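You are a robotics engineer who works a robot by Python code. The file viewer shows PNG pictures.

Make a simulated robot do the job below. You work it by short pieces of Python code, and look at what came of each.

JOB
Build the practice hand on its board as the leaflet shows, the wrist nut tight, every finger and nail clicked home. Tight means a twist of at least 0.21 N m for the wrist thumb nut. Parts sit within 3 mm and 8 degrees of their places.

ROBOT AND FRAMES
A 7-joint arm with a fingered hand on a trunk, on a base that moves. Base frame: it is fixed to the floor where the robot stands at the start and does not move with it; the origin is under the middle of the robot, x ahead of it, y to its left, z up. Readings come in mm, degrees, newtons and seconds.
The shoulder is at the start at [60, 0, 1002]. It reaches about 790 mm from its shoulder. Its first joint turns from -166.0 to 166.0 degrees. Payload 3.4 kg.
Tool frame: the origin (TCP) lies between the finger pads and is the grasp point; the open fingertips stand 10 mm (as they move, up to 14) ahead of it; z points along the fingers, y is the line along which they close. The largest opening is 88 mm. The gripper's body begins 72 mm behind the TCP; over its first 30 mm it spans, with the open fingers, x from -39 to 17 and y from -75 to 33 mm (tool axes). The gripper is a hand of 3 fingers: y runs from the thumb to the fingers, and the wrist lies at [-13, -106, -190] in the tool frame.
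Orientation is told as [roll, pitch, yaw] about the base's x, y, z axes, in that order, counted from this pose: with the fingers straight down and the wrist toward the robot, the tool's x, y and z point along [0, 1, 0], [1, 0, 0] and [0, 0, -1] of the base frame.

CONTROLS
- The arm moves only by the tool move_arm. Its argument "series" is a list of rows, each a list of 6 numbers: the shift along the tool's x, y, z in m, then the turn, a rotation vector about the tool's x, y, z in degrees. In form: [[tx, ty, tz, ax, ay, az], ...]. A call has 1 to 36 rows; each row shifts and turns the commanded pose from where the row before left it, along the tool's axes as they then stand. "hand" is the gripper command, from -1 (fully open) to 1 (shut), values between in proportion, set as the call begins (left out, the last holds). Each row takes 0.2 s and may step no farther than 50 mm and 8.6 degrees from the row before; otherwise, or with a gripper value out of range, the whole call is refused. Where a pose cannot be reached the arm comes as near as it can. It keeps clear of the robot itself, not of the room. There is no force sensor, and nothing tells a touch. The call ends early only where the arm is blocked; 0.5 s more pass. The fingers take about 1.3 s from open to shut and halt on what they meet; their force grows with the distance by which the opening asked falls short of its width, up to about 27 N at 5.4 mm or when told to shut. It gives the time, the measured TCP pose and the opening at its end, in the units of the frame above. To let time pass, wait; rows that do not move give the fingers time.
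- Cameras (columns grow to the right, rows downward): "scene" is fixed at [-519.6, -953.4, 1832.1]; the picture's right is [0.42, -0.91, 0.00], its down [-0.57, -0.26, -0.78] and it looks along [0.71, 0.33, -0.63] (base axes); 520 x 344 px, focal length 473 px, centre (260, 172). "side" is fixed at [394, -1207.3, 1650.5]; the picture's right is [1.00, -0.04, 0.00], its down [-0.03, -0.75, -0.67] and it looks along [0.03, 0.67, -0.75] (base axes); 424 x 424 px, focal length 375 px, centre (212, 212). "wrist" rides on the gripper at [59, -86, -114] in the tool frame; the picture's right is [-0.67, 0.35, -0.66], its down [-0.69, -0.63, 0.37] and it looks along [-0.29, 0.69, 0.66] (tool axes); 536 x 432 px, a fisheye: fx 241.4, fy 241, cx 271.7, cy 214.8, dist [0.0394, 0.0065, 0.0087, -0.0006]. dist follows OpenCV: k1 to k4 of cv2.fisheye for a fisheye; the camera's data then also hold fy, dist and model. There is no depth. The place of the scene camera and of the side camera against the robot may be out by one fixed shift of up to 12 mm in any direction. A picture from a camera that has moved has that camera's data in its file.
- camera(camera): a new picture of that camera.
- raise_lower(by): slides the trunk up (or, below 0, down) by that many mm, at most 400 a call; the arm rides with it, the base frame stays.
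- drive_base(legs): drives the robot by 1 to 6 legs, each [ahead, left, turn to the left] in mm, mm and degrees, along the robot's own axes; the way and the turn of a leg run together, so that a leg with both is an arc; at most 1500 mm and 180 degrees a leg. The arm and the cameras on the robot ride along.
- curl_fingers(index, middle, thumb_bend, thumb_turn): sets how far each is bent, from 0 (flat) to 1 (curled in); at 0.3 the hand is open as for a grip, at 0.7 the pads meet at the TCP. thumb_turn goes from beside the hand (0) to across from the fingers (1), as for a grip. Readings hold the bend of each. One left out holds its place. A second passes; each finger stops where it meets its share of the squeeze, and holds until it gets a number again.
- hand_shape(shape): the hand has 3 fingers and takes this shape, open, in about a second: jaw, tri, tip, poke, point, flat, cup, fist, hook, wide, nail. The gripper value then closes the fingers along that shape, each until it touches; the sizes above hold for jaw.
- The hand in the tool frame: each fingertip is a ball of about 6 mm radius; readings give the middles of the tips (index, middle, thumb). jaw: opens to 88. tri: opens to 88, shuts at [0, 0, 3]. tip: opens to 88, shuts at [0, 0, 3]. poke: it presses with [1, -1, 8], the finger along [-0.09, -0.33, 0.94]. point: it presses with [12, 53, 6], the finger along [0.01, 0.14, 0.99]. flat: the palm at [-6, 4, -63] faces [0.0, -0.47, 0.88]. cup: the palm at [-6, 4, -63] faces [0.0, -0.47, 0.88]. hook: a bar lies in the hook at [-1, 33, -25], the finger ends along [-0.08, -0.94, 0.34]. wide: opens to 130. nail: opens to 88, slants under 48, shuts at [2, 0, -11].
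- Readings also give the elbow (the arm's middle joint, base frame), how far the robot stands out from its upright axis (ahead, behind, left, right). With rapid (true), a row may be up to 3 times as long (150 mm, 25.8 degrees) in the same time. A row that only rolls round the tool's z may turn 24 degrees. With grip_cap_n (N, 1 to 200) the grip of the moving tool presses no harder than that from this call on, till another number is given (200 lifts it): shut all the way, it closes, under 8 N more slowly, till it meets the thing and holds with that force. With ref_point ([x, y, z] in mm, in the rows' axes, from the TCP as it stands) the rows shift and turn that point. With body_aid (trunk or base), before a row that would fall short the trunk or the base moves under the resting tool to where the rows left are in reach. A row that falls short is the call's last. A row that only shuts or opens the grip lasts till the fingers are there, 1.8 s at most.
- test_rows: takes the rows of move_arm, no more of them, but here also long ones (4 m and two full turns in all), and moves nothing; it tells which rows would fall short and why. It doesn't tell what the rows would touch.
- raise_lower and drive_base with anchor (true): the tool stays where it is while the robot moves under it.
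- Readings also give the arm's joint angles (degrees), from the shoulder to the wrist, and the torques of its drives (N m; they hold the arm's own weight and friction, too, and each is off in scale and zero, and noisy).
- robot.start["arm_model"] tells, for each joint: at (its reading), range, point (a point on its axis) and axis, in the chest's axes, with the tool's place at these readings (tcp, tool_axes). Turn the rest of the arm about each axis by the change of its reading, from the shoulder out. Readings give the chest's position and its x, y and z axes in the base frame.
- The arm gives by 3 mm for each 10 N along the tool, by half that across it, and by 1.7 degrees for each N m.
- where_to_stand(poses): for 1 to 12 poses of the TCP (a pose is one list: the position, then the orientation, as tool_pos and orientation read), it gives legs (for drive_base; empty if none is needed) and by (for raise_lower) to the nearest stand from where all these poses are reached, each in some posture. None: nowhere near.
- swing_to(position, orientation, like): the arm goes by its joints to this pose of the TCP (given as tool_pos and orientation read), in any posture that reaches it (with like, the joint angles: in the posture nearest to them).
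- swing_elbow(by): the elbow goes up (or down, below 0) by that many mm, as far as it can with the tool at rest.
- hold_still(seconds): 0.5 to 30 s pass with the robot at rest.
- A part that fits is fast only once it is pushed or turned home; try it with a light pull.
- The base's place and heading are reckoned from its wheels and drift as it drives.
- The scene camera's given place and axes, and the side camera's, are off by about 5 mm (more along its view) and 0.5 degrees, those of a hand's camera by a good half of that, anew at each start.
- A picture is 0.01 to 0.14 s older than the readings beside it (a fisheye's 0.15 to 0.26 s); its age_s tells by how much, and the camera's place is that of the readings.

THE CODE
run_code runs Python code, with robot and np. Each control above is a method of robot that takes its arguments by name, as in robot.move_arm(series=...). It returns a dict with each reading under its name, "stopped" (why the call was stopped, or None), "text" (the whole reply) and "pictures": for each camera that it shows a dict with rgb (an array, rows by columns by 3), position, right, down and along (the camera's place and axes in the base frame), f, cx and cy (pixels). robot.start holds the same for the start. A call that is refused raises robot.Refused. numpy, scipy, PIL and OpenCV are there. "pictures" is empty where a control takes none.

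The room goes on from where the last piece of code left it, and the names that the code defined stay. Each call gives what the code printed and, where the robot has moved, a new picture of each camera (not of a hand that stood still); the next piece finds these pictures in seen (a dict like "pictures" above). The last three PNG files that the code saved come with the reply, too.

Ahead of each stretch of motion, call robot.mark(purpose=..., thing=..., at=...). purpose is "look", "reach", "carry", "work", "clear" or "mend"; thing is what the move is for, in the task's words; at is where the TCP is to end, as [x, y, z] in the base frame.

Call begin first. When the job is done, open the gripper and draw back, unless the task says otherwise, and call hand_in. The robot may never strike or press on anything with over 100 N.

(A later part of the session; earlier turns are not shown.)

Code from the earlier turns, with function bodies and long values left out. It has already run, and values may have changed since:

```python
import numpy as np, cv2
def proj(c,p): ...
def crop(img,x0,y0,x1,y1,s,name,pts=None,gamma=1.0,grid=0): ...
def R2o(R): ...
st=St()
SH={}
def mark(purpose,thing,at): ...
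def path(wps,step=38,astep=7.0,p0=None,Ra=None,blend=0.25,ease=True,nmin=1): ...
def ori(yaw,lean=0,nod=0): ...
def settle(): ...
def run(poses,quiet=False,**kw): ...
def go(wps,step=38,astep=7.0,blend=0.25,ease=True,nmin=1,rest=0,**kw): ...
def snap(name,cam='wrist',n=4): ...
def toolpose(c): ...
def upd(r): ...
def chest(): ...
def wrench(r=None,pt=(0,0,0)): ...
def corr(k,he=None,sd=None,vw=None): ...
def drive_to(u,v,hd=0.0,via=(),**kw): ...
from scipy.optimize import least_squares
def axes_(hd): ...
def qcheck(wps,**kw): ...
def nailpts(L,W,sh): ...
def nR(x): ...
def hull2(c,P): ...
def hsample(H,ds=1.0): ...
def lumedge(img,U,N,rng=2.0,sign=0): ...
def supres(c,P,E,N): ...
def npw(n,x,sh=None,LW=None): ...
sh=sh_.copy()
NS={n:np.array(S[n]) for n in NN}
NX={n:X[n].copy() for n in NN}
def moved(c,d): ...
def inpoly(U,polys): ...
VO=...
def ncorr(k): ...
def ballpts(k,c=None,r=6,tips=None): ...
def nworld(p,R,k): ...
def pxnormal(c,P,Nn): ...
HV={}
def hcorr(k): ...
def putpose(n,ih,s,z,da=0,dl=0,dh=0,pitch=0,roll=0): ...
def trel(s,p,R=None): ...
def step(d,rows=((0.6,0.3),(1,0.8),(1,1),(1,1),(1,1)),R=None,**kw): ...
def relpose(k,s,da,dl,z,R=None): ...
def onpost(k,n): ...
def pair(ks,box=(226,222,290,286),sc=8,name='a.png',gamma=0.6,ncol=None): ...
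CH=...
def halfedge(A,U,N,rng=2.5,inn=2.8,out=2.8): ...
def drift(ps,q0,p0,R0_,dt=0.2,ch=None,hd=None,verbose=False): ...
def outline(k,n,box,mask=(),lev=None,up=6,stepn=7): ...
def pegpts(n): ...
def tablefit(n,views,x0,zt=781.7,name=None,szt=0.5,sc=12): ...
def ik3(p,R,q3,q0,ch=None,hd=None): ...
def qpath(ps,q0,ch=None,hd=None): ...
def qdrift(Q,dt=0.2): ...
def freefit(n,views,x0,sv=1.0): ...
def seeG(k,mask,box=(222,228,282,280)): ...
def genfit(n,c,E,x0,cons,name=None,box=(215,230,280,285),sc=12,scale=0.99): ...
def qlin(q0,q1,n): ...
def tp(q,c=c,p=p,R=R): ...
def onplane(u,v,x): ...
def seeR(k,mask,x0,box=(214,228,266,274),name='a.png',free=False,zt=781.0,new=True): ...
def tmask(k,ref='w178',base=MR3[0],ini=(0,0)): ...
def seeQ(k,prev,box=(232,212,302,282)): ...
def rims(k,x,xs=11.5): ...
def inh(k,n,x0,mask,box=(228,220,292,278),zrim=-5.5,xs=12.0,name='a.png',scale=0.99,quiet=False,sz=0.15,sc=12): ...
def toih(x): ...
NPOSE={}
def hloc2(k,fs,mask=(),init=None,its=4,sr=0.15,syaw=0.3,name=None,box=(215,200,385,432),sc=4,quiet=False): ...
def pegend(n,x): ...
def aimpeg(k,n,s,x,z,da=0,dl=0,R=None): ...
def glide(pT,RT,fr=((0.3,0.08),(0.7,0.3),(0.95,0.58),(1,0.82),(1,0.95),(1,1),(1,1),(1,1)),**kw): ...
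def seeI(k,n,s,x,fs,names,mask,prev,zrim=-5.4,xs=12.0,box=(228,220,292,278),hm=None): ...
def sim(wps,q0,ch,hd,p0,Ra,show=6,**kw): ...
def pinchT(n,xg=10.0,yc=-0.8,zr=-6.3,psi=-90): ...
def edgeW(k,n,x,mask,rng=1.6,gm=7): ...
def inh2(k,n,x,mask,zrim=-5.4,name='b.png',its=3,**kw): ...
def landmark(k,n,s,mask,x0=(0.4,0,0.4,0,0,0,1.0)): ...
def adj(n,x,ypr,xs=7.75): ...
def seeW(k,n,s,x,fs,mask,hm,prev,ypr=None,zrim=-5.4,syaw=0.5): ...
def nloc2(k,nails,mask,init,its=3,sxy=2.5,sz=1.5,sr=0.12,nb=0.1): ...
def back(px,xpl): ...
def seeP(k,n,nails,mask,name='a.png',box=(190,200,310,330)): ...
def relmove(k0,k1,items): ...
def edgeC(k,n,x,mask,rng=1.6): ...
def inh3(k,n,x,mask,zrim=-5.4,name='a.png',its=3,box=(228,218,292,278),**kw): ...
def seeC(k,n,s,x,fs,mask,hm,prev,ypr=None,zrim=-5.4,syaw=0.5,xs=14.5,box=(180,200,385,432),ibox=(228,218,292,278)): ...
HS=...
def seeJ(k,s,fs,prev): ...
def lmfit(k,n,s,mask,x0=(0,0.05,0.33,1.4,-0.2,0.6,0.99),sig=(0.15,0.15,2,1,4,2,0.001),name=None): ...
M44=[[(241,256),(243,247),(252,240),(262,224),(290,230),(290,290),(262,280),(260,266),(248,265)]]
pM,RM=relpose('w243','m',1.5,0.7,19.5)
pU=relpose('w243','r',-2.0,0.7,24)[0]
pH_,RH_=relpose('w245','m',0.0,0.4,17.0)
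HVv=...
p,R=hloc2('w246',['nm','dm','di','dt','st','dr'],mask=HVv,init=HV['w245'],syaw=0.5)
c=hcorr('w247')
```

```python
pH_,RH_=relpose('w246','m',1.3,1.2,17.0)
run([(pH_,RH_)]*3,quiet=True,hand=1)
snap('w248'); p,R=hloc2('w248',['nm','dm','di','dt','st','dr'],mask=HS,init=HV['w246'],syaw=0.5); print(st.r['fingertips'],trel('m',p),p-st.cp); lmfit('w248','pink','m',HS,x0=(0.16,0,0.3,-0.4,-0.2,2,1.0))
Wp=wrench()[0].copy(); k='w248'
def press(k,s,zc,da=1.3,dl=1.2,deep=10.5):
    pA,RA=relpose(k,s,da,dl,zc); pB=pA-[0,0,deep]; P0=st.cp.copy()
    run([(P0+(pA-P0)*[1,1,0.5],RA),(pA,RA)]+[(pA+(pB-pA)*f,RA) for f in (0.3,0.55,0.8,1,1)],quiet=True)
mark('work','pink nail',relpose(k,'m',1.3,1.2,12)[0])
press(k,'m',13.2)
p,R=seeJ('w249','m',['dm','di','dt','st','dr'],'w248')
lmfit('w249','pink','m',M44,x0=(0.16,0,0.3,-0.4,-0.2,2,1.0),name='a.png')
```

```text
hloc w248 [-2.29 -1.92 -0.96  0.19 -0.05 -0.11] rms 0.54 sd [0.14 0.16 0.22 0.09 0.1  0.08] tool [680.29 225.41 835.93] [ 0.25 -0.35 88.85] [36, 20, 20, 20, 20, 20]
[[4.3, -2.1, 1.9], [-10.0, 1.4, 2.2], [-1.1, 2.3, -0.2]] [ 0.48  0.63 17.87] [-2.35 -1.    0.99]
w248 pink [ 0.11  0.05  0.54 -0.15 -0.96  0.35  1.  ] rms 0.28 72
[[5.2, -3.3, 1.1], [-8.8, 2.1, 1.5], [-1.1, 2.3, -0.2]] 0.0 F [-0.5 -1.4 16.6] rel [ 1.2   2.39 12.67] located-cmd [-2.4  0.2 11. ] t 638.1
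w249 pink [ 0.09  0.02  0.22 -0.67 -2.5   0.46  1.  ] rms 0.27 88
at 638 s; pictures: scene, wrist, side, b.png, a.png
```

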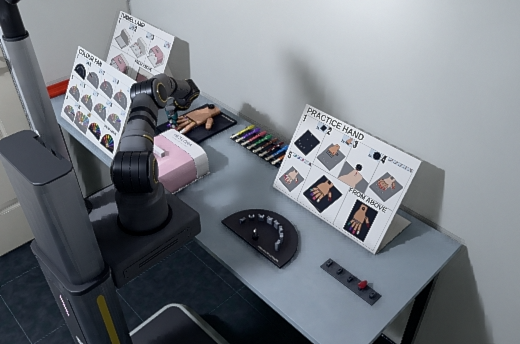

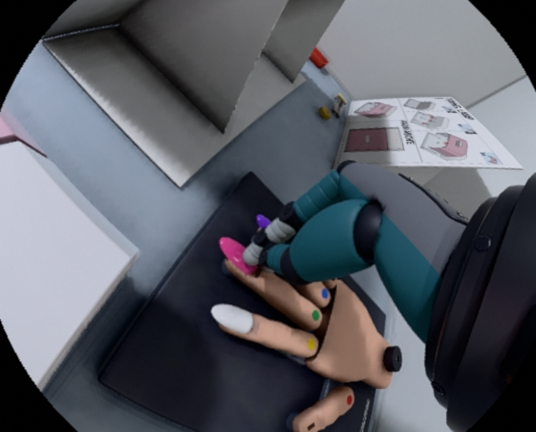

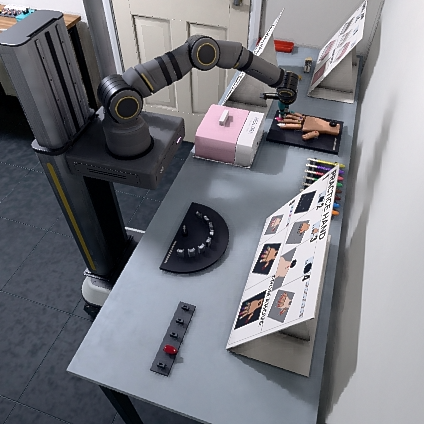

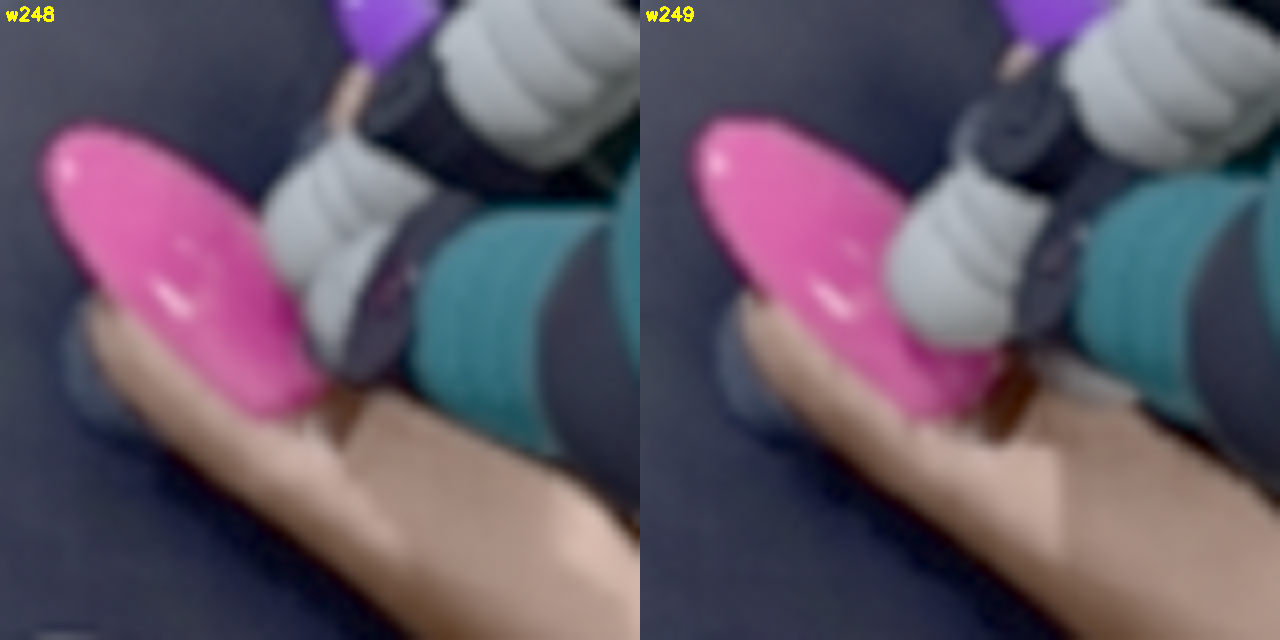

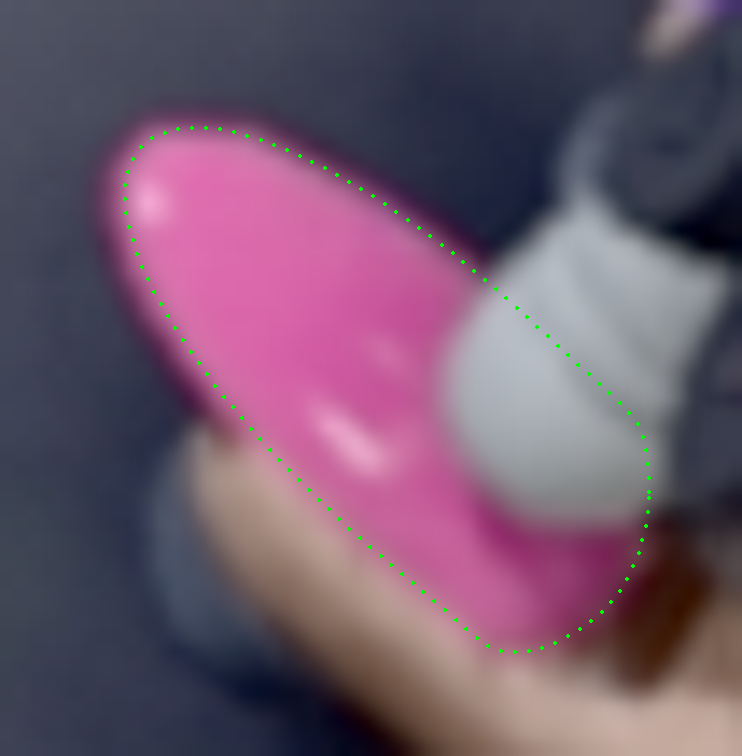

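```python
step([0,0,-2.5],rows=((1,0.6),(1,1),(1,1)))
print('F',(wrench()[0]-Wp).round(1))
pI,RI=relpose('w248','i',1.3,1.6,19.5); pU=relpose('w248','m',1.3,1.2,24)[0]
mark('reach','white nail',relpose('w248','i',1.3,1.6,12)[0])
go([(st.cp+[0,0,14],st.cR),(pU,st.cR),((pU+pI)/2+[0,0,4],ori(94.5)),(pI,RI)],step=12,astep=4,quiet=True,rest=2)
snap('w250'); print(st.r['fingertips'],st.r['width'],st.r['time_s'],st.p-st.cp,wrench()[0].round(1))
p,R=hloc2('w250',['nm','dm','di','dt','st'],mask=HS,init=HV['w213'],syaw=0.5,name='c.png',box=(185,170,405,432)); print(trel('i',p),p-st.cp)
```

```text
F [-4.  -2.  20.8]
[[4.6, -2.5, 1.1], [-8.8, 2.1, 1.5], [-1.1, 2.3, -0.2]] 0.0 640.7 [-0.48  1.7   2.28] [ 1.1  1.1 -0.7]
hloc w250 [-1.64 -0.79 -0.91  0.03  0.07 -0.37] rms 0.53 sd [0.12 0.18 0.16 0.13 0.09 0.1 ] tool [695.99 194.35 838.65] [  0.21   0.64 100.28] [49, 5, 20, 20, 20]
[ 2.7   3.63 20.58] [-1.35  1.25  2.08]
at 641 s; pictures: scene, wrist, side, c.png
```

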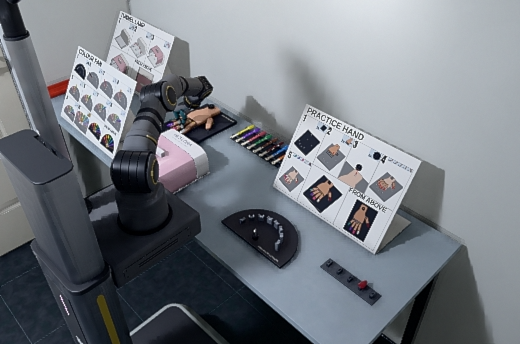

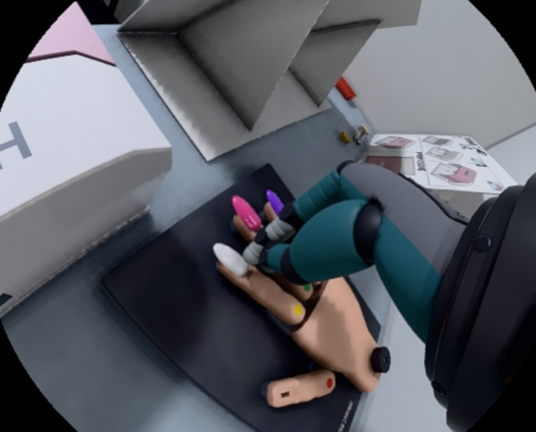

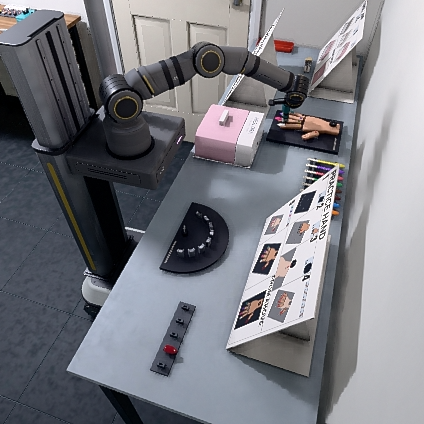

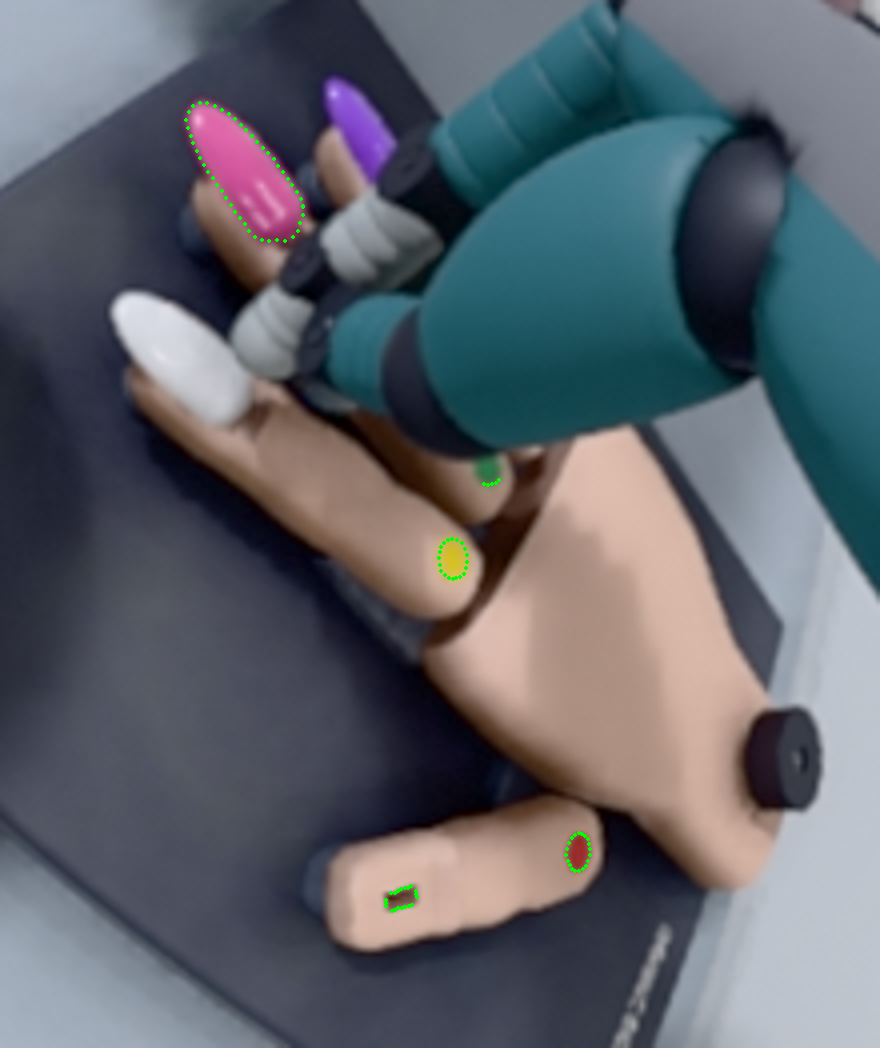

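```python
Wp=wrench()[0].copy(); k='w250'
mark('work','white nail',relpose(k,'i',1.3,2.2,12)[0])
press(k,'i',13.0,da=1.3,dl=2.2,deep=12)
p,R=seeJ('w251','i',['nm','di','dt','st'],'w250')
```

```text
[[3.7, -3.7, 0.7], [-8.8, 2.1, 1.5], [-1.1, 2.3, -0.2]] 0.0 F [-3.  -0.5 22.6] rel [ 0.72  2.35 12.31] located-cmd [-1.9  1.3 13.4] t 642.2
at 642 s; pictures: scene, wrist, side, b.png
```

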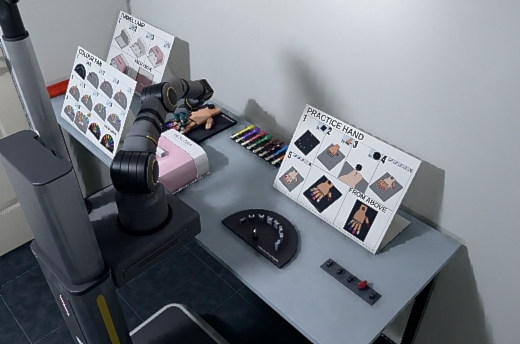

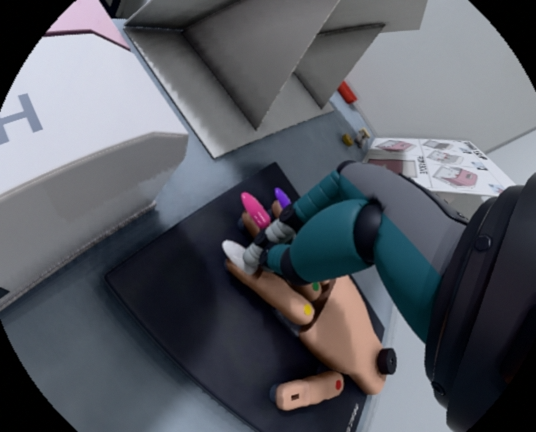

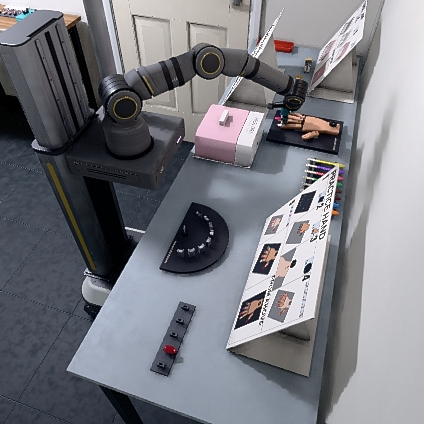

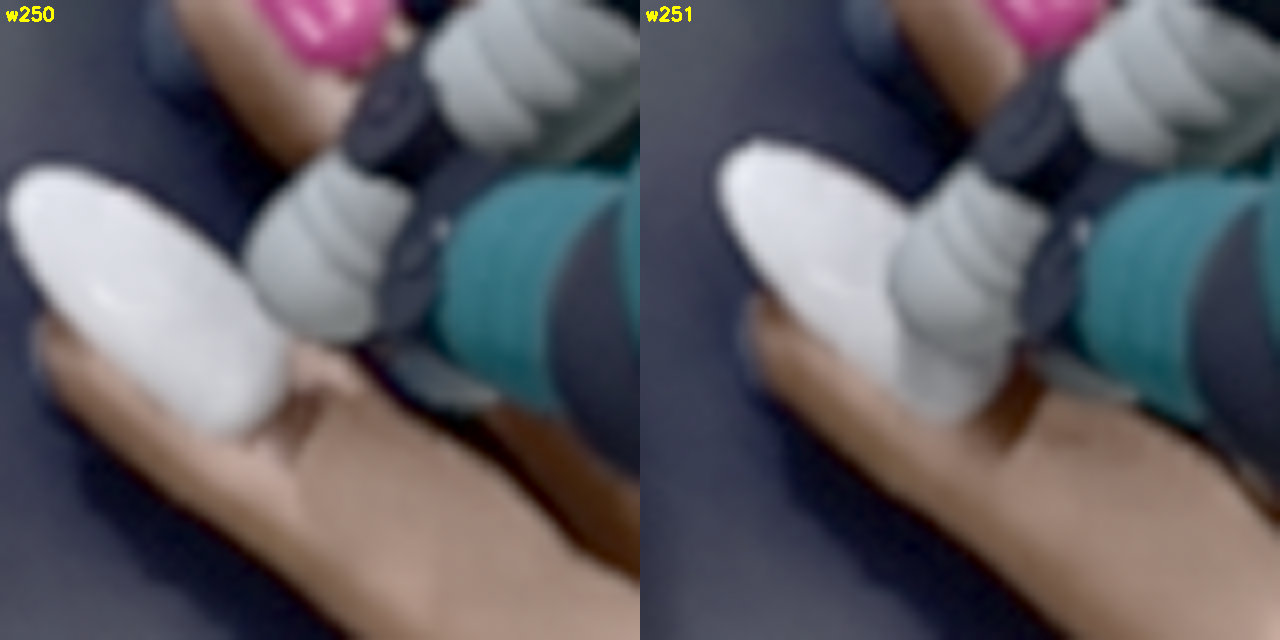

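```python
ch,hd=chest(); print(ch,hd,st.q)
def pinchR(n,xg,yc=-0.8,zr=-6.3):
    R=ori(NX[n][3]+90); a,l=axes_(NX[n][3]); q=np.r_[NX[n][:2],NX[n][2]+1.15]+xg*a
    return q-R@np.array([0,yc,zr]),R
pT,RT=pinchR('red',14.5); print(pT,R2o(RT))
w1=[(st.cp+[0,0,16],st.cR),(np.array([698,186,850.]),st.cR),(np.array([690,90,905.]),ori(92))]
print(qcheck(w1)); ps,Q=sim(w1,st.q,ch,hd,st.cp,st.cR)
for vb in (-380,-420,-470):
    dv=vb+200; ch2=ch+[0,dv,0]; p0=w1[-1][0]+[0,dv,0]
    w2=[(np.array([630,-400,890.]),ori(90)),(pT+[5,50,62],RT),(pT+[0,0,24],RT),(pT,RT)]
    print(vb,qcheck(w2,q=Q[-1],ch=ch2,hd=hd,p0=p0,Ra=w1[-1][1]))
    ps2,Q2=sim(w2,Q[-1],ch2,hd,p0,w1[-1][1],show=4)
```

```text
[ 210.58 -197.99 1083.05] 0.7046702791604258 [ -40.2   69.7  -18.4   52.1 -116.7  -59.2   80.3]
[ 590.62 -710.51  792.9 ] [ 0.    0.   87.56]
("min clearance 43 ('cam', 'lamp') at [696.0, 187.0, 829.0] | end 87 ('hand', 'lamp') ik err 0.0 q [ -38.   45.  -23.   84. -116.  -58.   73.] elbow [ 440.  -78. 1246.]", array([ -38.13,   44.79,  -22.71,   83.92, -116.01,  -57.76,   73.38]))
1 [696. 187. 829.] [ -0.   0. 101.] [ -40.   69.  -19.   54. -117.  -59.   80.] 0.0
6 [690.  90. 905.] [ 0.  0. 92.] [ -38.   45.  -23.   84. -116.  -58.   73.] 0.0
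max step [0.6 6.6 1.1 8.7 0.4 0.6 2.1]
-380 ("min clearance 104 ('wrist', 'leaf') at [674.0, -172.0, 901.0] | end 118 ('hand', 'leaf') ik err 0.0 q [  41.   82.  -36.   43. -124.  -98.   24.] elbow [ 460. -560. 1094.]", array([  40.53,   81.53,  -35.71,   42.55, -124.3 ,  -97.88,   24.02]))
1 [ 687. -105.  904.] [ 0.  0. 92.] [ -37.   43.  -23.   87. -116.  -58.   71.] 0.0
5 [ 660. -246.  897.] [ 0.  0. 91.] [ -26.   34.  -28.  105. -117.  -63.   52.] 0.0
9 [ 632. -395.  889.] [ 0.  0. 90.] [ -11.   36.  -35.  108. -122.  -73.   35.] 0.0
13 [ 611. -544.  871.] [ 0.  0. 89.] [  10.   49.  -38.   93. -126.  -85.   23.] 0.0
17 [ 593. -687.  831.] [ 0.  0. 88.] [  34.   71.  -37.   57. -126.  -97.   22.] 0.0
19 [ 591. -711.  793.] [ 0.  0. 88.] [  41.   82.  -36.   43. -124.  -98.   24.] 0.0
max step [ 6.3  7.4  1.8 11.6  1.5  3.3  5.2]
-420 ("min clearance 99 ('wrist', 'leaf') at [680.0, -174.0, 903.0] | end 118 ('hand', 'leaf') ik err 0.0 q [  32.   73.  -36.   62. -124.  -92.   19.] elbow [ 481. -568. 1131.]", array([  32.1 ,   73.37,  -35.86,   61.55, -124.23,  -91.55,   19.17]))
1 [ 687. -145.  904.] [ 0.  0. 92.] [ -37.   43.  -23.   87. -116.  -58.   71.] 0.0
5 [ 656. -285.  896.] [ 0.  0. 91.] [ -27.   34.  -28.  106. -117.  -62.   52.] 0.0
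9 [ 626. -433.  885.] [ 0.  0. 90.] [ -11.   35.  -35.  110. -122.  -72.   34.] 0.0
13 [ 606. -582.  866.] [ 0.  0. 88.] [  10.   49.  -38.   95. -125.  -83.   22.] 0.0
17 [ 591. -705.  807.] [ 0.  0. 88.] [  31.   70.  -36.   65. -125.  -92.   19.] 0.0
18 [ 591. -711.  793.] [ 0.  0. 88.] [  32.   73.  -36.   62. -124.  -92.   19.] 0.0
max step [5.8 6.5 1.9 8.9 1.4 3.1 5.3]
-470 ("min clearance 94 ('wrist', 'leaf') at [686.0, -194.0, 904.0] | end 118 ('hand', 'leaf') ik err 0.0 q [  24.   66.  -36.   77. -123.  -85.   16.] elbow [ 493. -584. 1162.]", array([  23.92,   66.33,  -35.62,   77.42, -123.23,  -85.4 ,   16.45]))
1 [ 686. -194.  904.] [ 0.  0. 92.] [ -37.   43.  -23.   87. -116.  -58.   71.] 0.0
5 [ 649. -330.  895.] [ 0.  0. 91.] [ -28.   33.  -28.  108. -116.  -61.   51.] 0.0
9 [ 620. -475.  880.] [ 0.  0. 89.] [ -12.   35.  -35.  112. -121.  -70.   34.] 0.0
13 [ 601. -621.  860.] [ 0.  0. 88.] [   8.   48.  -38.   98. -125.  -82.   21.] 0.0
17 [ 591. -711.  793.] [ 0.  0. 88.] [  24.   66.  -36.   77. -123.  -85.   16.] 0.0
17 [ 591. -711.  793.] [ 0.  0. 88.] [  24.   66.  -36.   77. -123.  -85.   16.] 0.0
max step [5.5 5.9 1.9 6.9 1.2 3.  5.3]
at 642 s; pictures: none, as the robot has not moved
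```

```python
vb=-420; dv=vb+200; ch2=ch+[0,dv,0]; p0=w1[-1][0]+[0,dv,0]
w2=[(np.array([630,-400,890.]),ori(90)),(pT+[5,50,62],RT),(pT+[0,0,24],RT),(pT,RT)]
ps2=path(w2,p0=p0,Ra=w1[-1][1]); Q2=qpath(ps2,Q[-1],ch2,hd)
xr=np.array([14.5,0.8,5.4,180,0,0.]); pF,RF=putpose('red',toih(xr),'t',0.5); print(pF,R2o(RF))
w3=[(pT+[0,0,18],RT),(pT+[8,40,55],ori(84)),(np.array([675,-400,868.]),ori(25))]
print(qcheck(w3,q=Q2[-1],ch=ch2,hd=hd,p0=pT,Ra=RT)); ps3,Q3=sim(w3,Q2[-1],ch2,hd,pT,RT,show=5,step=24,astep=4.8)
for vb2 in (-120,-90,-60):
    ch3=ch2+[0,vb2-vb,0]; p3=w3[-1][0]+[0,vb2-vb,0]
    w4=[(np.array([750,50,866.]),ori(-22)),(pF+[-3,-10,34],RF),(pF+[0,0,19],RF),(pF,RF)]
    print(vb2,qcheck(w4,q=Q3[-1],ch=ch3,hd=hd,p0=p3,Ra=w3[-1][1])); ps4,Q4=sim(w4,Q3[-1],ch3,hd,p3,w3[-1][1],show=5,step=24,astep=4.8)
```

```text
[777.17 141.5  813.16] [  0.     0.   -49.45]
("min clearance 74 ('hand', 'leaf') at [675.0, -400.0, 868.0] | end 74 ('hand', 'leaf') ik err 0.0 q [-20.  26. -29. 128. -79. -29.  59.] elbow [ 408. -384. 1305.]", array([-19.84,  25.56, -29.08, 127.67, -78.67, -28.74,  58.82]))
1 [ 591. -708.  802.] [ 0.  0. 87.] [  31.   72.  -36.   63. -124.  -92.   19.] 0.0
6 [ 613. -619.  852.] [ 0.  0. 73.] [  16.   52.  -38.   92. -118.  -81.   29.] 0.0
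11 [ 643. -512.  860.] [ 0.  0. 49.] [  -2.   37.  -36.  116. -103.  -59.   44.] 0.0
16 [ 673. -409.  867.] [ 0.  0. 27.] [-19.  26. -30. 127. -81. -31.  58.] 0.0
17 [ 675. -400.  868.] [ 0.  0. 25.] [-20.  26. -29. 128. -79. -29.  59.] 0.0
max step [3.6 4.6 1.6 6.5 4.9 6.  3.1]
-120 ("min clearance 58 ('fore', 'fanleaf') at [777.0, 141.0, 813.0] | end 58 ('fore', 'fanleaf') ik err 0.0 q [-47.  73. -21.  50. -20.  60. 100.] elbow [ 455.   65. 1130.]", array([-46.75,  72.76, -21.23,  50.32, -19.54,  59.77, 100.48]))
1 [678. -94. 868.] [ 0.  0. 23.] [-21.  26. -29. 128. -76. -27.  59.] 0.0
6 [713. -24. 867.] [0. 0. 1.] [-40.  30. -30. 120. -49.  -5.  67.] 0.0
11 [748.  48. 865.] [  0.   0. -22.] [-48.  42. -27. 100. -33.  21.  83.] 0.0
16 [770. 117. 850.] [  0.   0. -44.] [-49.  60. -23.  68. -22.  51.  96.] 0.0
19 [777. 141. 813.] [  0.   0. -49.] [-47.  73. -22.  50. -19.  60. 100.] 0.0
max step [ 4.6  6.4  1.2 10.5  6.4  6.7  3.5]
-90 ("min clearance 50 ('fore', 'fanleaf') at [777.0, 141.0, 813.0] | end 50 ('fore', 'fanleaf') ik err 0.0 q [-46.  68. -22.  60. -21.  54. 101.] elbow [ 453.   90. 1151.]", array([-46.39,  67.98, -22.12,  60.31, -20.72,  53.76, 100.54]))
1 [678. -65. 868.] [ 0.  0. 23.] [-21.  26. -29. 128. -77. -27.  60.] 0.0
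6 [713.  -9. 867.] [0. 0. 1.] [-37.  30. -30. 121. -50.  -7.  67.] 0.0
11 [748.  49. 865.] [  0.   0. -22.] [-46.  40. -28. 103. -35.  18.  82.] 0.0
16 [770. 117. 850.] [  0.   0. -44.] [-48.  57. -24.  75. -23.  46.  96.] 0.0
19 [777. 141. 813.] [  0.   0. -49.] [-47.  68. -23.  60. -20.  54. 100.] 0.0
max step [4.  5.7 1.2 8.9 6.  6.2 3.3]
-60 ("min clearance 44 ('fore', 'fanleaf') at [777.0, 141.0, 813.0] | end 44 ('fore', 'fanleaf') ik err 0.0 q [-45.  64. -23.  68. -22.  49. 100.] elbow [ 453.  112. 1168.]", array([-45.36,  64.28, -22.76,  68.08, -22.25,  48.67, 100.44]))
1 [678. -37. 868.] [ 0.  0. 23.] [-21.  26. -29. 128. -77. -27.  60.] 0.0
6 [713.   5. 867.] [0. 0. 1.] [-34.  29. -29. 122. -52.  -8.  67.] 0.0
11 [748.  51. 865.] [  0.   0. -22.] [-43.  39. -28. 107. -37.  15.  81.] 0.0
16 [770. 117. 850.] [  0.   0. -44.] [-46.  54. -25.  81. -25.  42.  95.] 0.0
19 [777. 141. 813.] [  0.   0. -49.] [-46.  64. -23.  68. -22.  49. 100.] 0.0
max step [3.5 5.2 1.  7.8 5.4 6.  3.1]
at 642 s; pictures: none, as the robot has not moved
```

```python
mark('clear','white nail',w1[-1][0])
run([(st.cp+[0,0,z],st.cR) for z in (5,14,24)],quiet=True)
go([(np.array([698,186,852.]),st.cR),w1[-1]],step=34,quiet=True,hand=-0.4)
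print(st.r['fingertips'],st.r['width'],st.q)
snap('w252')
mark('reach','red nail',pT)
drive_to(212.7,-420,hd=0.7)
upd(robot.hand_shape(shape='nail')); print(st.r['fingertips'],st.r['width'],st.p,st.cp)
w2=[(np.array([630,-400,890.]),ori(90)),(pT+[5,50,64],RT),(pT+[0,0,26],RT)]
print(qcheck(w2))
crop(SH['w252']['rgb']*1.0,60,60,320,260,4,'a.png',gamma=0.7)
```

```text
[[4.7, 37.0, 3.3], [-9.4, 36.3, 4.2], [-0.2, -37.8, 1.8]] 61.2 [ -36.7   43.8  -20.6   84.4 -117.5  -56.8   73.7]
t 647.1 stop None p [ 694.77 -129.06  908.15] o [-0.2  0.  91.9] w 61.2 jaw bend [0.42, 0.42, 0.43, 0.99]
   q [ -36.7   43.7  -20.7   84.4 -117.6  -57.    73.7] elbow [ 443.97 -297.16 1248.4 ] base [ 215.38 -414.72] 0.2 chest z 1081.7 tq [-0.1, -10.94, -0.84, -4.62, 0.35, -0.26, 0.02]
   base now [ 218.1  -418.69] 0.7046182124954227
[[-0.7, 49.0, 2.6], [-7.4, -2.7, -38.6], [0.2, -48.7, 1.5]] 77.3 [ 694.76 -128.74  908.05] [ 695.37 -128.69  909.22]
("min clearance 97 ('wrist', 'leaf') at [685.0, -172.0, 906.0] | end 131 ('hand', 'leaf') ik err 0.0 q [  32.   69.  -36.   64. -127.  -93.   19.] elbow [ 482. -564. 1150.]", array([  32.35,   69.26,  -35.54,   63.92, -126.69,  -92.85,   19.19]))
at 648 s; pictures: scene, wrist, side, a.png
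```

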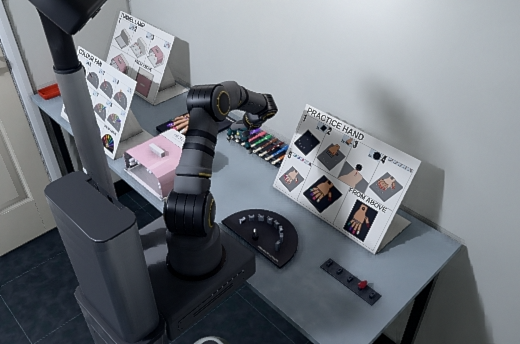

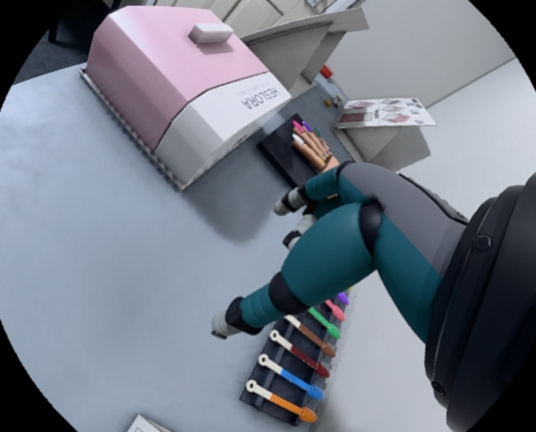

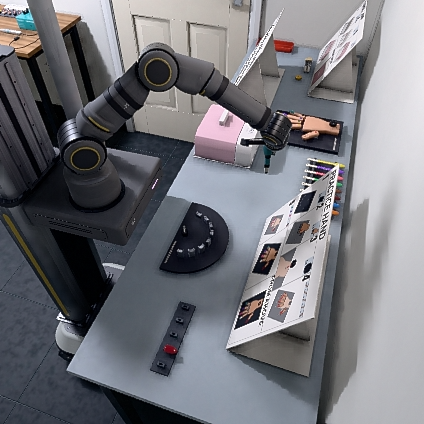

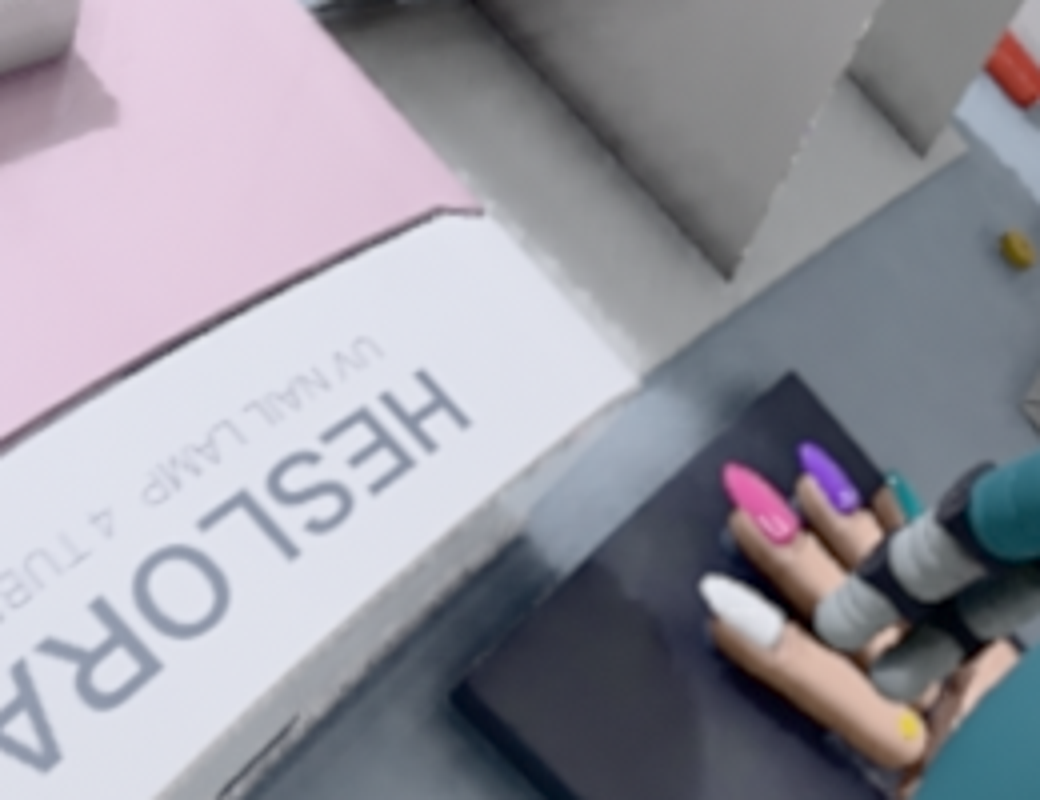

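```python
go(w2,step=36,astep=6.5,quiet=True,rest=2,hand=1-2*21/88,grip_cap_n=8)
print(st.p,st.cp,st.q,st.r['stopped'],st.r['time_s'],st.r['fingertips'],st.r['width'])
snap('w253'); VO['w253']=np.zeros(6); c=ncorr('w253')
posts=np.array([[NX['white'][0]+7.75+(NX['purple'][0]-NX['white'][0])*j/4,NX['white'][1]-0.25+(NX['purple'][1]-NX['white'][1])*j/4,799.2] for j in range(5)])
crop(SH['w253']['rgb']*1.0,150,130,330,380,4,'a.png',gamma=0.7,grid=20,pts=np.vstack([hsample(hull2(c,npw(m,NX[m])),2)[0] for m in ('red',)]+[proj(c,posts)]))
```

```text
[ 590.41 -708.49  818.25] [ 590.62 -710.51  818.9 ] [  31.4   68.6  -36.1   65.4 -126.5  -92.4   19. ] None 655.3 [[2.2, 16.0, -10.0], [-7.6, -3.7, -39.1], [2.4, -17.7, -12.0]] 21.1
at 655 s; pictures: scene, wrist, side, a.png
```

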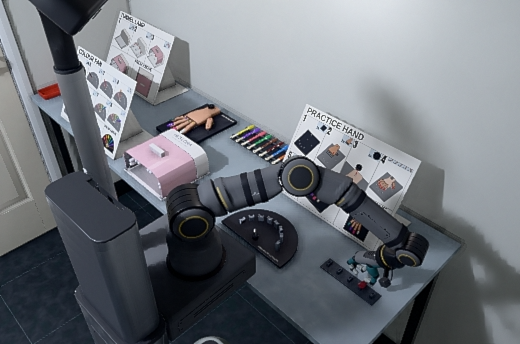

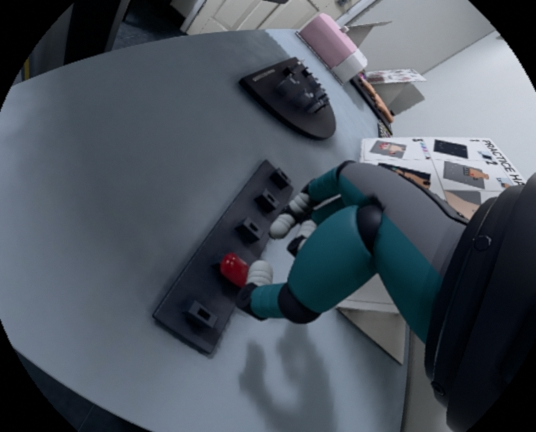

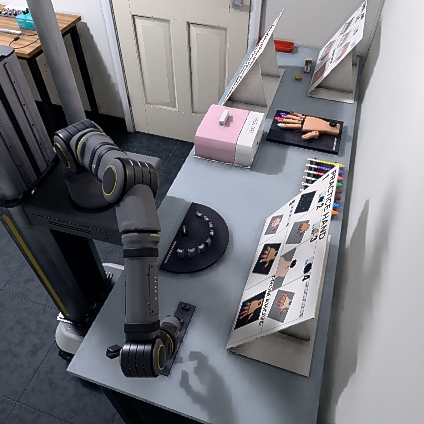

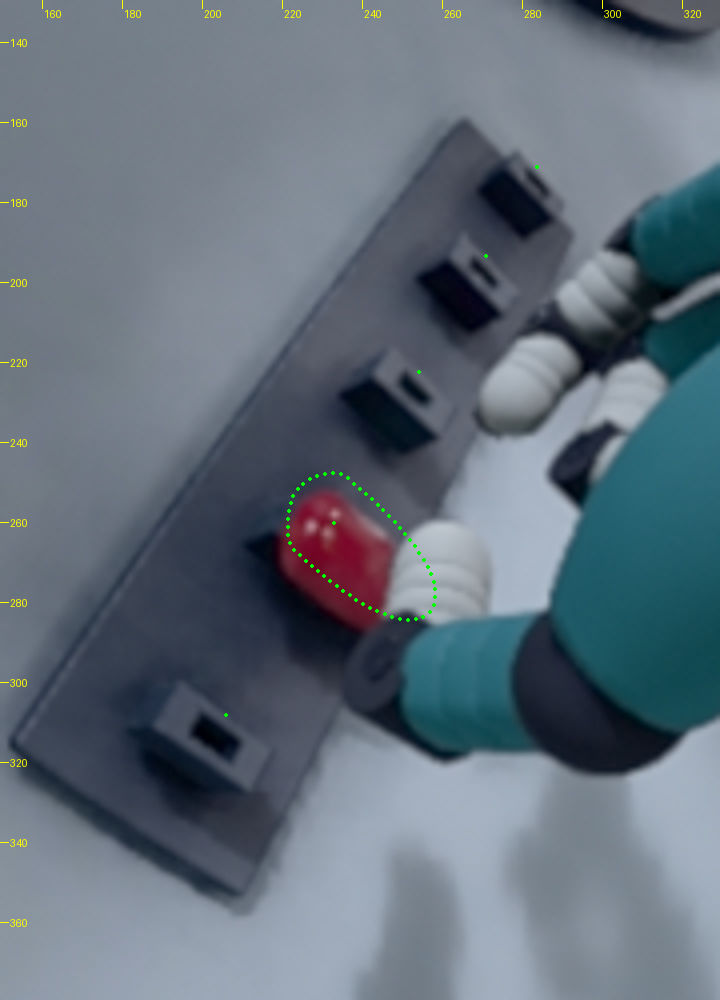

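```python
PHD=np.degrees(np.arctan2(posts[0,1]-posts[4,1],posts[0,0]-posts[4,0]))-90; print(PHD); posts[:,2]=798.9
def rect(j,sl=7.6,sw=3.7):
    a,l=axes_(PHD); P=[];N=[]
    for s in (-1,1):
        for t in np.linspace(-0.36,0.36,6): P.append(posts[j]+t*sl*a+s*sw/2*l); N.append(s*l)
        for t in np.linspace(-0.25,0.25,3): P.append(posts[j]+s*sl/2*a+t*sw*l); N.append(s*a)
    return np.array(P),np.array(N)
def ploc(k,js,init,mask=(),its=4,name=None,box=(150,140,330,400),quiet=False):
    c0=corr(k); d=np.r_[init,7.6,3.7]
    for it in range(its):
        c=moved(c0,d[:6]); G=[]
        for j in js:
            P,Nn=rect(j,*d[6:]); U,N=pxnormal(c,P,Nn); E,g,off=lumedge(c['rgb'],U,N,2.5 if it==0 else 1.2,-1); m=(g>3)&~inpoly(U,mask); G.append((j,m,E,N,np.minimum(g/12,1)))
        def f(d):
            c=moved(c0,d[:6]); return np.concatenate([(((E-np.asarray(proj(c,rect(j,*d[6:])[0])))*N).sum(1)*w/0.3)[m] for j,m,E,N,w in G]+[d[:6]/[5,5,5,0.15,0.15,0.5],(d[6:]-[7.6,3.7])/0.4])
        sol=least_squares(f,d,loss='soft_l1',f_scale=1.5); d=sol.x
    VO[k]=d[:6]; p,R=toolpose(ncorr(k))
    if not quiet: print('ploc',k,d.round(2),'rms',np.sqrt(np.mean(sol.fun**2)).round(2),'sd',np.sqrt(np.diag(np.linalg.inv(sol.jac.T@sol.jac)))[:6].round(2),'tool',p,R2o(R))
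    if name:
        c=ncorr(k); crop(c['rgb']*1.0,*box,4,name,gamma=0.6,pts=np.vstack([proj(c,rect(j,*d[6:])[0]) for j in js]+[hsample(hull2(c,npw('red',NX['red'])),2)[0]]))
    return p,R
p,R=ploc('w253',[0,1,2,4],[0.3,3.0,0,0,0,0],name='a.png')
# cross-check on earlier views
v=VO['w204'].copy(); p4,_=ploc('w204',[1,2],v); VO['w204']=v
v=VO['w220'].copy(); VO['w231']=v.copy(); p4,_=ploc('w231',[1,2],[0.5,1.5,1,0,0,0],name='b.png',box=(110,200,300,432))
```

```text
-1.570103316464028
ploc w253 [-0.95  3.72  0.29 -0.09  0.    0.55  8.    3.77] rms 0.67 sd [0.13 0.11 0.27 0.12 0.15 0.07] tool [ 589.51 -705.12  820.59] [ 0.19  0.36 88.01]
ploc w204 [-0.99  1.19  1.47 -0.    0.    0.5   8.15  3.35] rms 0.39 sd [0.39 0.62 0.74 0.15 0.15 0.23] tool [ 586.65 -598.61  825.34] [ -0.19   0.05 -91.19]
ploc w231 [-5.75  2.76 -5.08 -0.05  0.   -1.49  7.84  6.46] rms 2.2 sd [0.44 0.05 0.61 0.15 0.15 0.22] tool [ 583.05 -749.19  806.65] [  0.1    0.06 -92.5 ]
at 655 s; pictures: a.png, b.png
```

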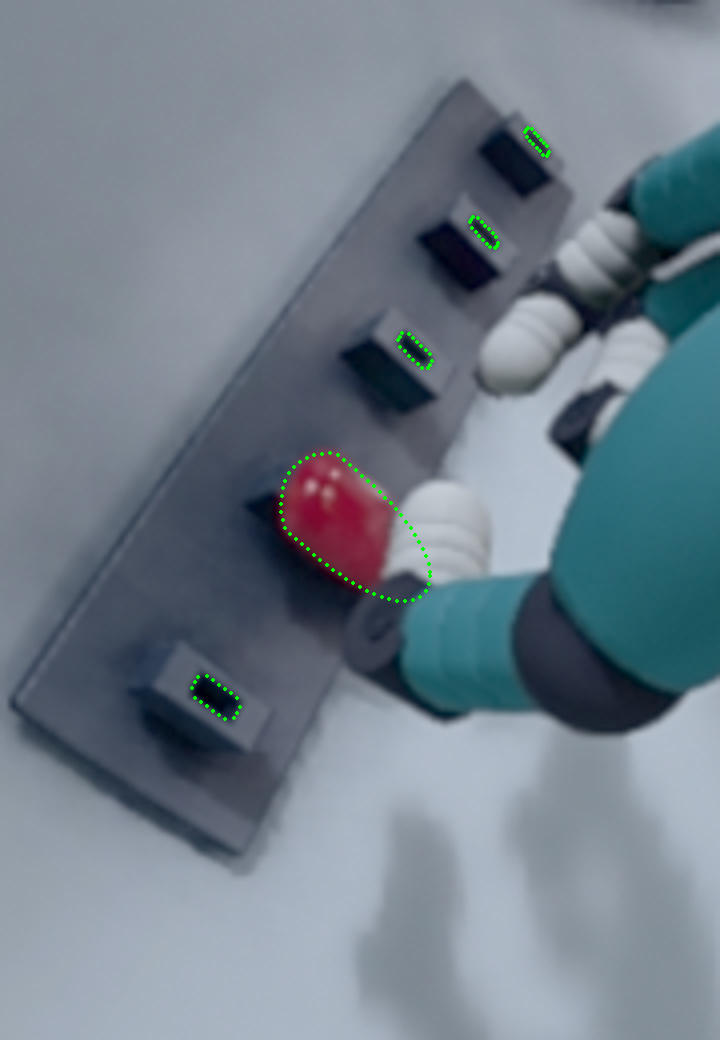

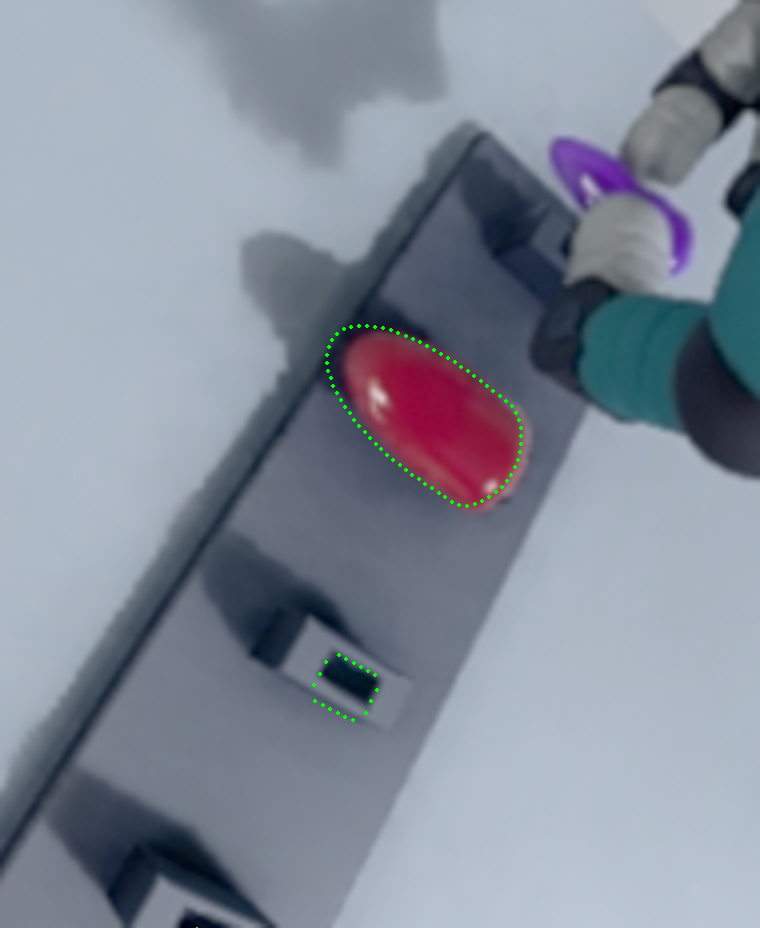

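```python
MR=[[(243,284),(245,268),(250,260),(258,257),(266,257),(273,263),(275,282),(290,280),(290,250),(300,250),(300,325),(256,322),(234,302),(236,290)],[(265,233),(268,220),(280,210),(300,195),(310,210),(292,234),(280,241),(270,241)]]
def redfit(k,mask):
    c=ncorr(k); im=c['rgb'].astype(float); x=NX['red'].copy(); x[2]=798.9; x0=x.copy(); B=nailpts(*NS['red'],sh)*0.99
    W=lambda x:B@nR(x).T+x[:3]
    for it in range(3):
        U,N=hsample(hull2(c,W(x)),1.2); E,g=halfedge(CH['red'](im),U,N,2.5 if it==0 else 1.3); m=~inpoly(U,mask)&(g>0.45*np.median(g))
        sol=least_squares(lambda x:np.r_[supres(c,W(x),E[m],N[m])/0.35,(x-x0)/[2,2,0.1,3,0.3,0.3]],x); x=sol.x
    print('red',x.round(2),'rms',np.sqrt(np.mean(sol.fun**2)).round(2),m.sum()); return x
xred=redfit('w253',MR); print('slot',posts[3])
a_r,l_r=axes_(-2.0); RT=ori(88.0)
pT=np.r_[posts[3][:2],798.9]+(16.8-7.75)*a_r+(xred[1]-7.75*0.035-posts[3][1])*0.5*l_r-RT@np.array([0,-1.0,-6.3]); print(pT)
pc,Rc=nworld(pT+[0,0,4.0],RT,'w253'); print(pc-st.cp,R2o(Rc))
glide(pc+[0,0,-1.0],Rc,fr=((0.45,0.12),(0.85,0.38),(1,0.68),(1,0.9),(1,1),(1,1),(1,1)))
def seeR(k,prev):
    snap(k); print(st.r['fingertips'],st.r['width'],'read-cmd',np.round(st.p-st.cp,2),'F',wrench()[0].round(1),'t',st.r['time_s'])
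    p,R=ploc(k,[0,1,2,4],VO[prev],mask=MR+[[(275,195),(300,175),(340,150),(340,230),(290,230)]],name='a.png',box=(170,130,330,370)); print('to go',pT-p); return p,R
p,R=seeR('w254','w253')
```

```text
red [ 576.07 -711.23  798.91   -3.01   -0.22    0.18] rms 1.01 58
slot [ 584.17 -711.26  798.9 ]
[ 593.24 -710.7   792.6 ]
[  3.73  -5.58 -23.99] [-0.18 -0.37 87.55]
[[2.2, 16.0, -10.0], [-7.6, -3.7, -39.1], [2.4, -17.7, -12.0]] 21.1 read-cmd [-1.09  1.19 -0.66] F [-0.7  1.8  0.4] t 656.7
ploc w254 [-1.64  4.02 -0.02 -0.07  0.    0.62  8.1   4.  ] rms 0.88 sd [0.14 0.18 0.26 0.11 0.15 0.08] tool [ 592.94 -710.59  794.66] [-0.25 -0.13 88.09]
to go [ 0.3  -0.1  -2.06]
at 657 s; pictures: scene, wrist, side, a.png
```

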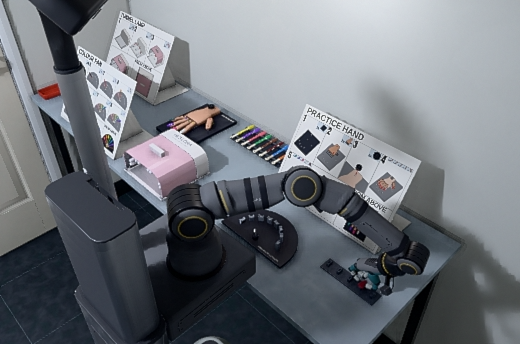

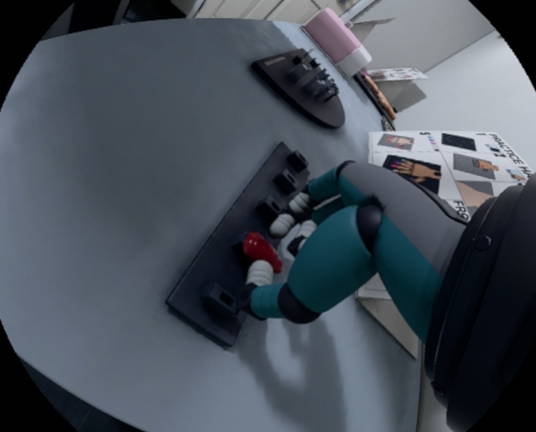

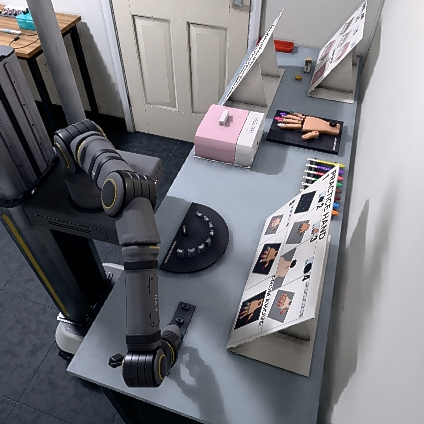

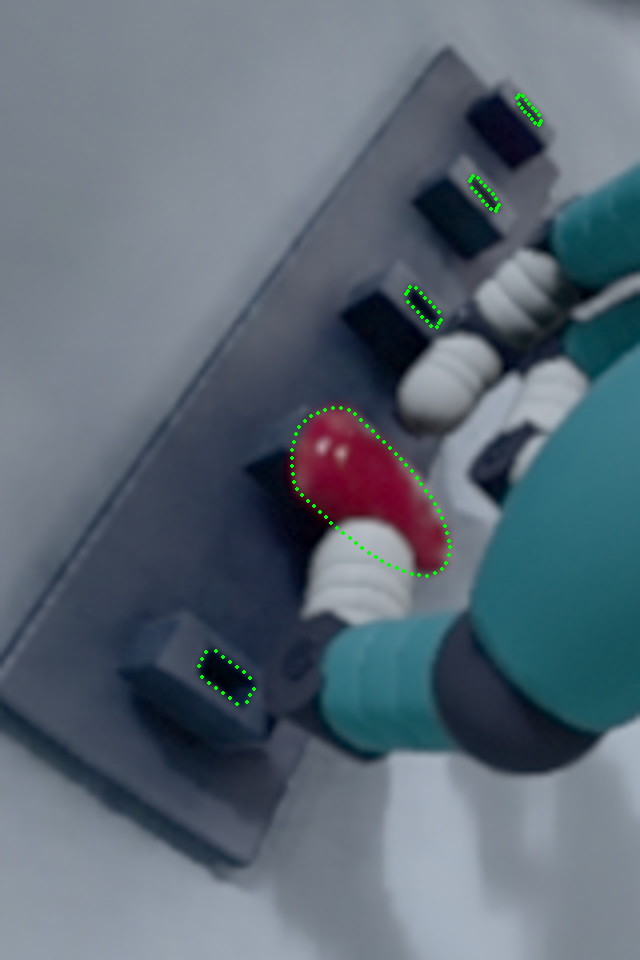

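```python
step([0.0,-0.1,-2.1],rows=((1,0.6),(1,1),(1,1)))
p,R=seeR('w255','w254')
MRo=[[(244,284),(246,268),(251,260),(258,257),(266,257),(273,262),(275.5,272),(276,284),(290,280),(287,270),(290,250),(300,250),(300,325),(256,322),(234,302),(236,290)],[(266,233),(268,220),(280,210),(300,195),(310,210),(292,234),(280,241),(270,241)]]
for k in ('w254','w255'):
    p_,R_=toolpose(ncorr(k)); zr=(R_.T@(np.r_[590,-711,798.9]-p_))[2]; xred=redfit(k,MRo)
    xr=inh3(k,'red',np.array([16.8,1.0,-zr,180,0,0]),MRo,zrim=zr,xs=14.3,name='b.png',box=(230,220,296,284)); print('  slot in tool',(R_.T@(posts[3]-p_)).round(2))
```

```text
[[2.2, 16.0, -10.0], [-7.6, -3.7, -39.1], [2.4, -17.7, -12.0]] 21.1 read-cmd [-0.93  1.13 -1.46] F [-1.2  1.8  0.5] t 657.4
ploc w255 [-1.61  4.62 -0.11  0.02 -0.01  0.65  8.06  3.99] rms 0.8 sd [0.15 0.19 0.27 0.11 0.15 0.08] tool [ 592.74 -710.73  792.93] [-0.22 -0.12 88.17]
to go [ 0.5   0.04 -0.33]
red [ 576.13 -711.42  798.78   -1.72   -1.05   -0.22] rms 1.34 78
w254 mid [ 2.65 -1.6  -4.22] peg end [ 9.37 -1.82  0.38] yaw,pitch,roll [181.   -2.2  -1.2] n 94 cost 60.8 sd [0.09 0.22 0.21 0.62 0.41 0.72]
  slot in tool [ 8.73 -0.95 -4.28]
red [ 576.17 -711.38  798.76   -1.5    -1.1    -0.27] rms 1.36 81
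w255 mid [ 2.45 -1.36 -5.92] peg end [ 9.16 -1.66 -1.3 ] yaw,pitch,roll [181.4  -2.   -1.6] n 96 cost 61.4 sd [0.1  0.21 0.21 0.53 0.41 0.6 ]
  slot in tool [ 8.53 -0.79 -6.01]
at 657 s; pictures: scene, wrist, side, a.png, b.png
```

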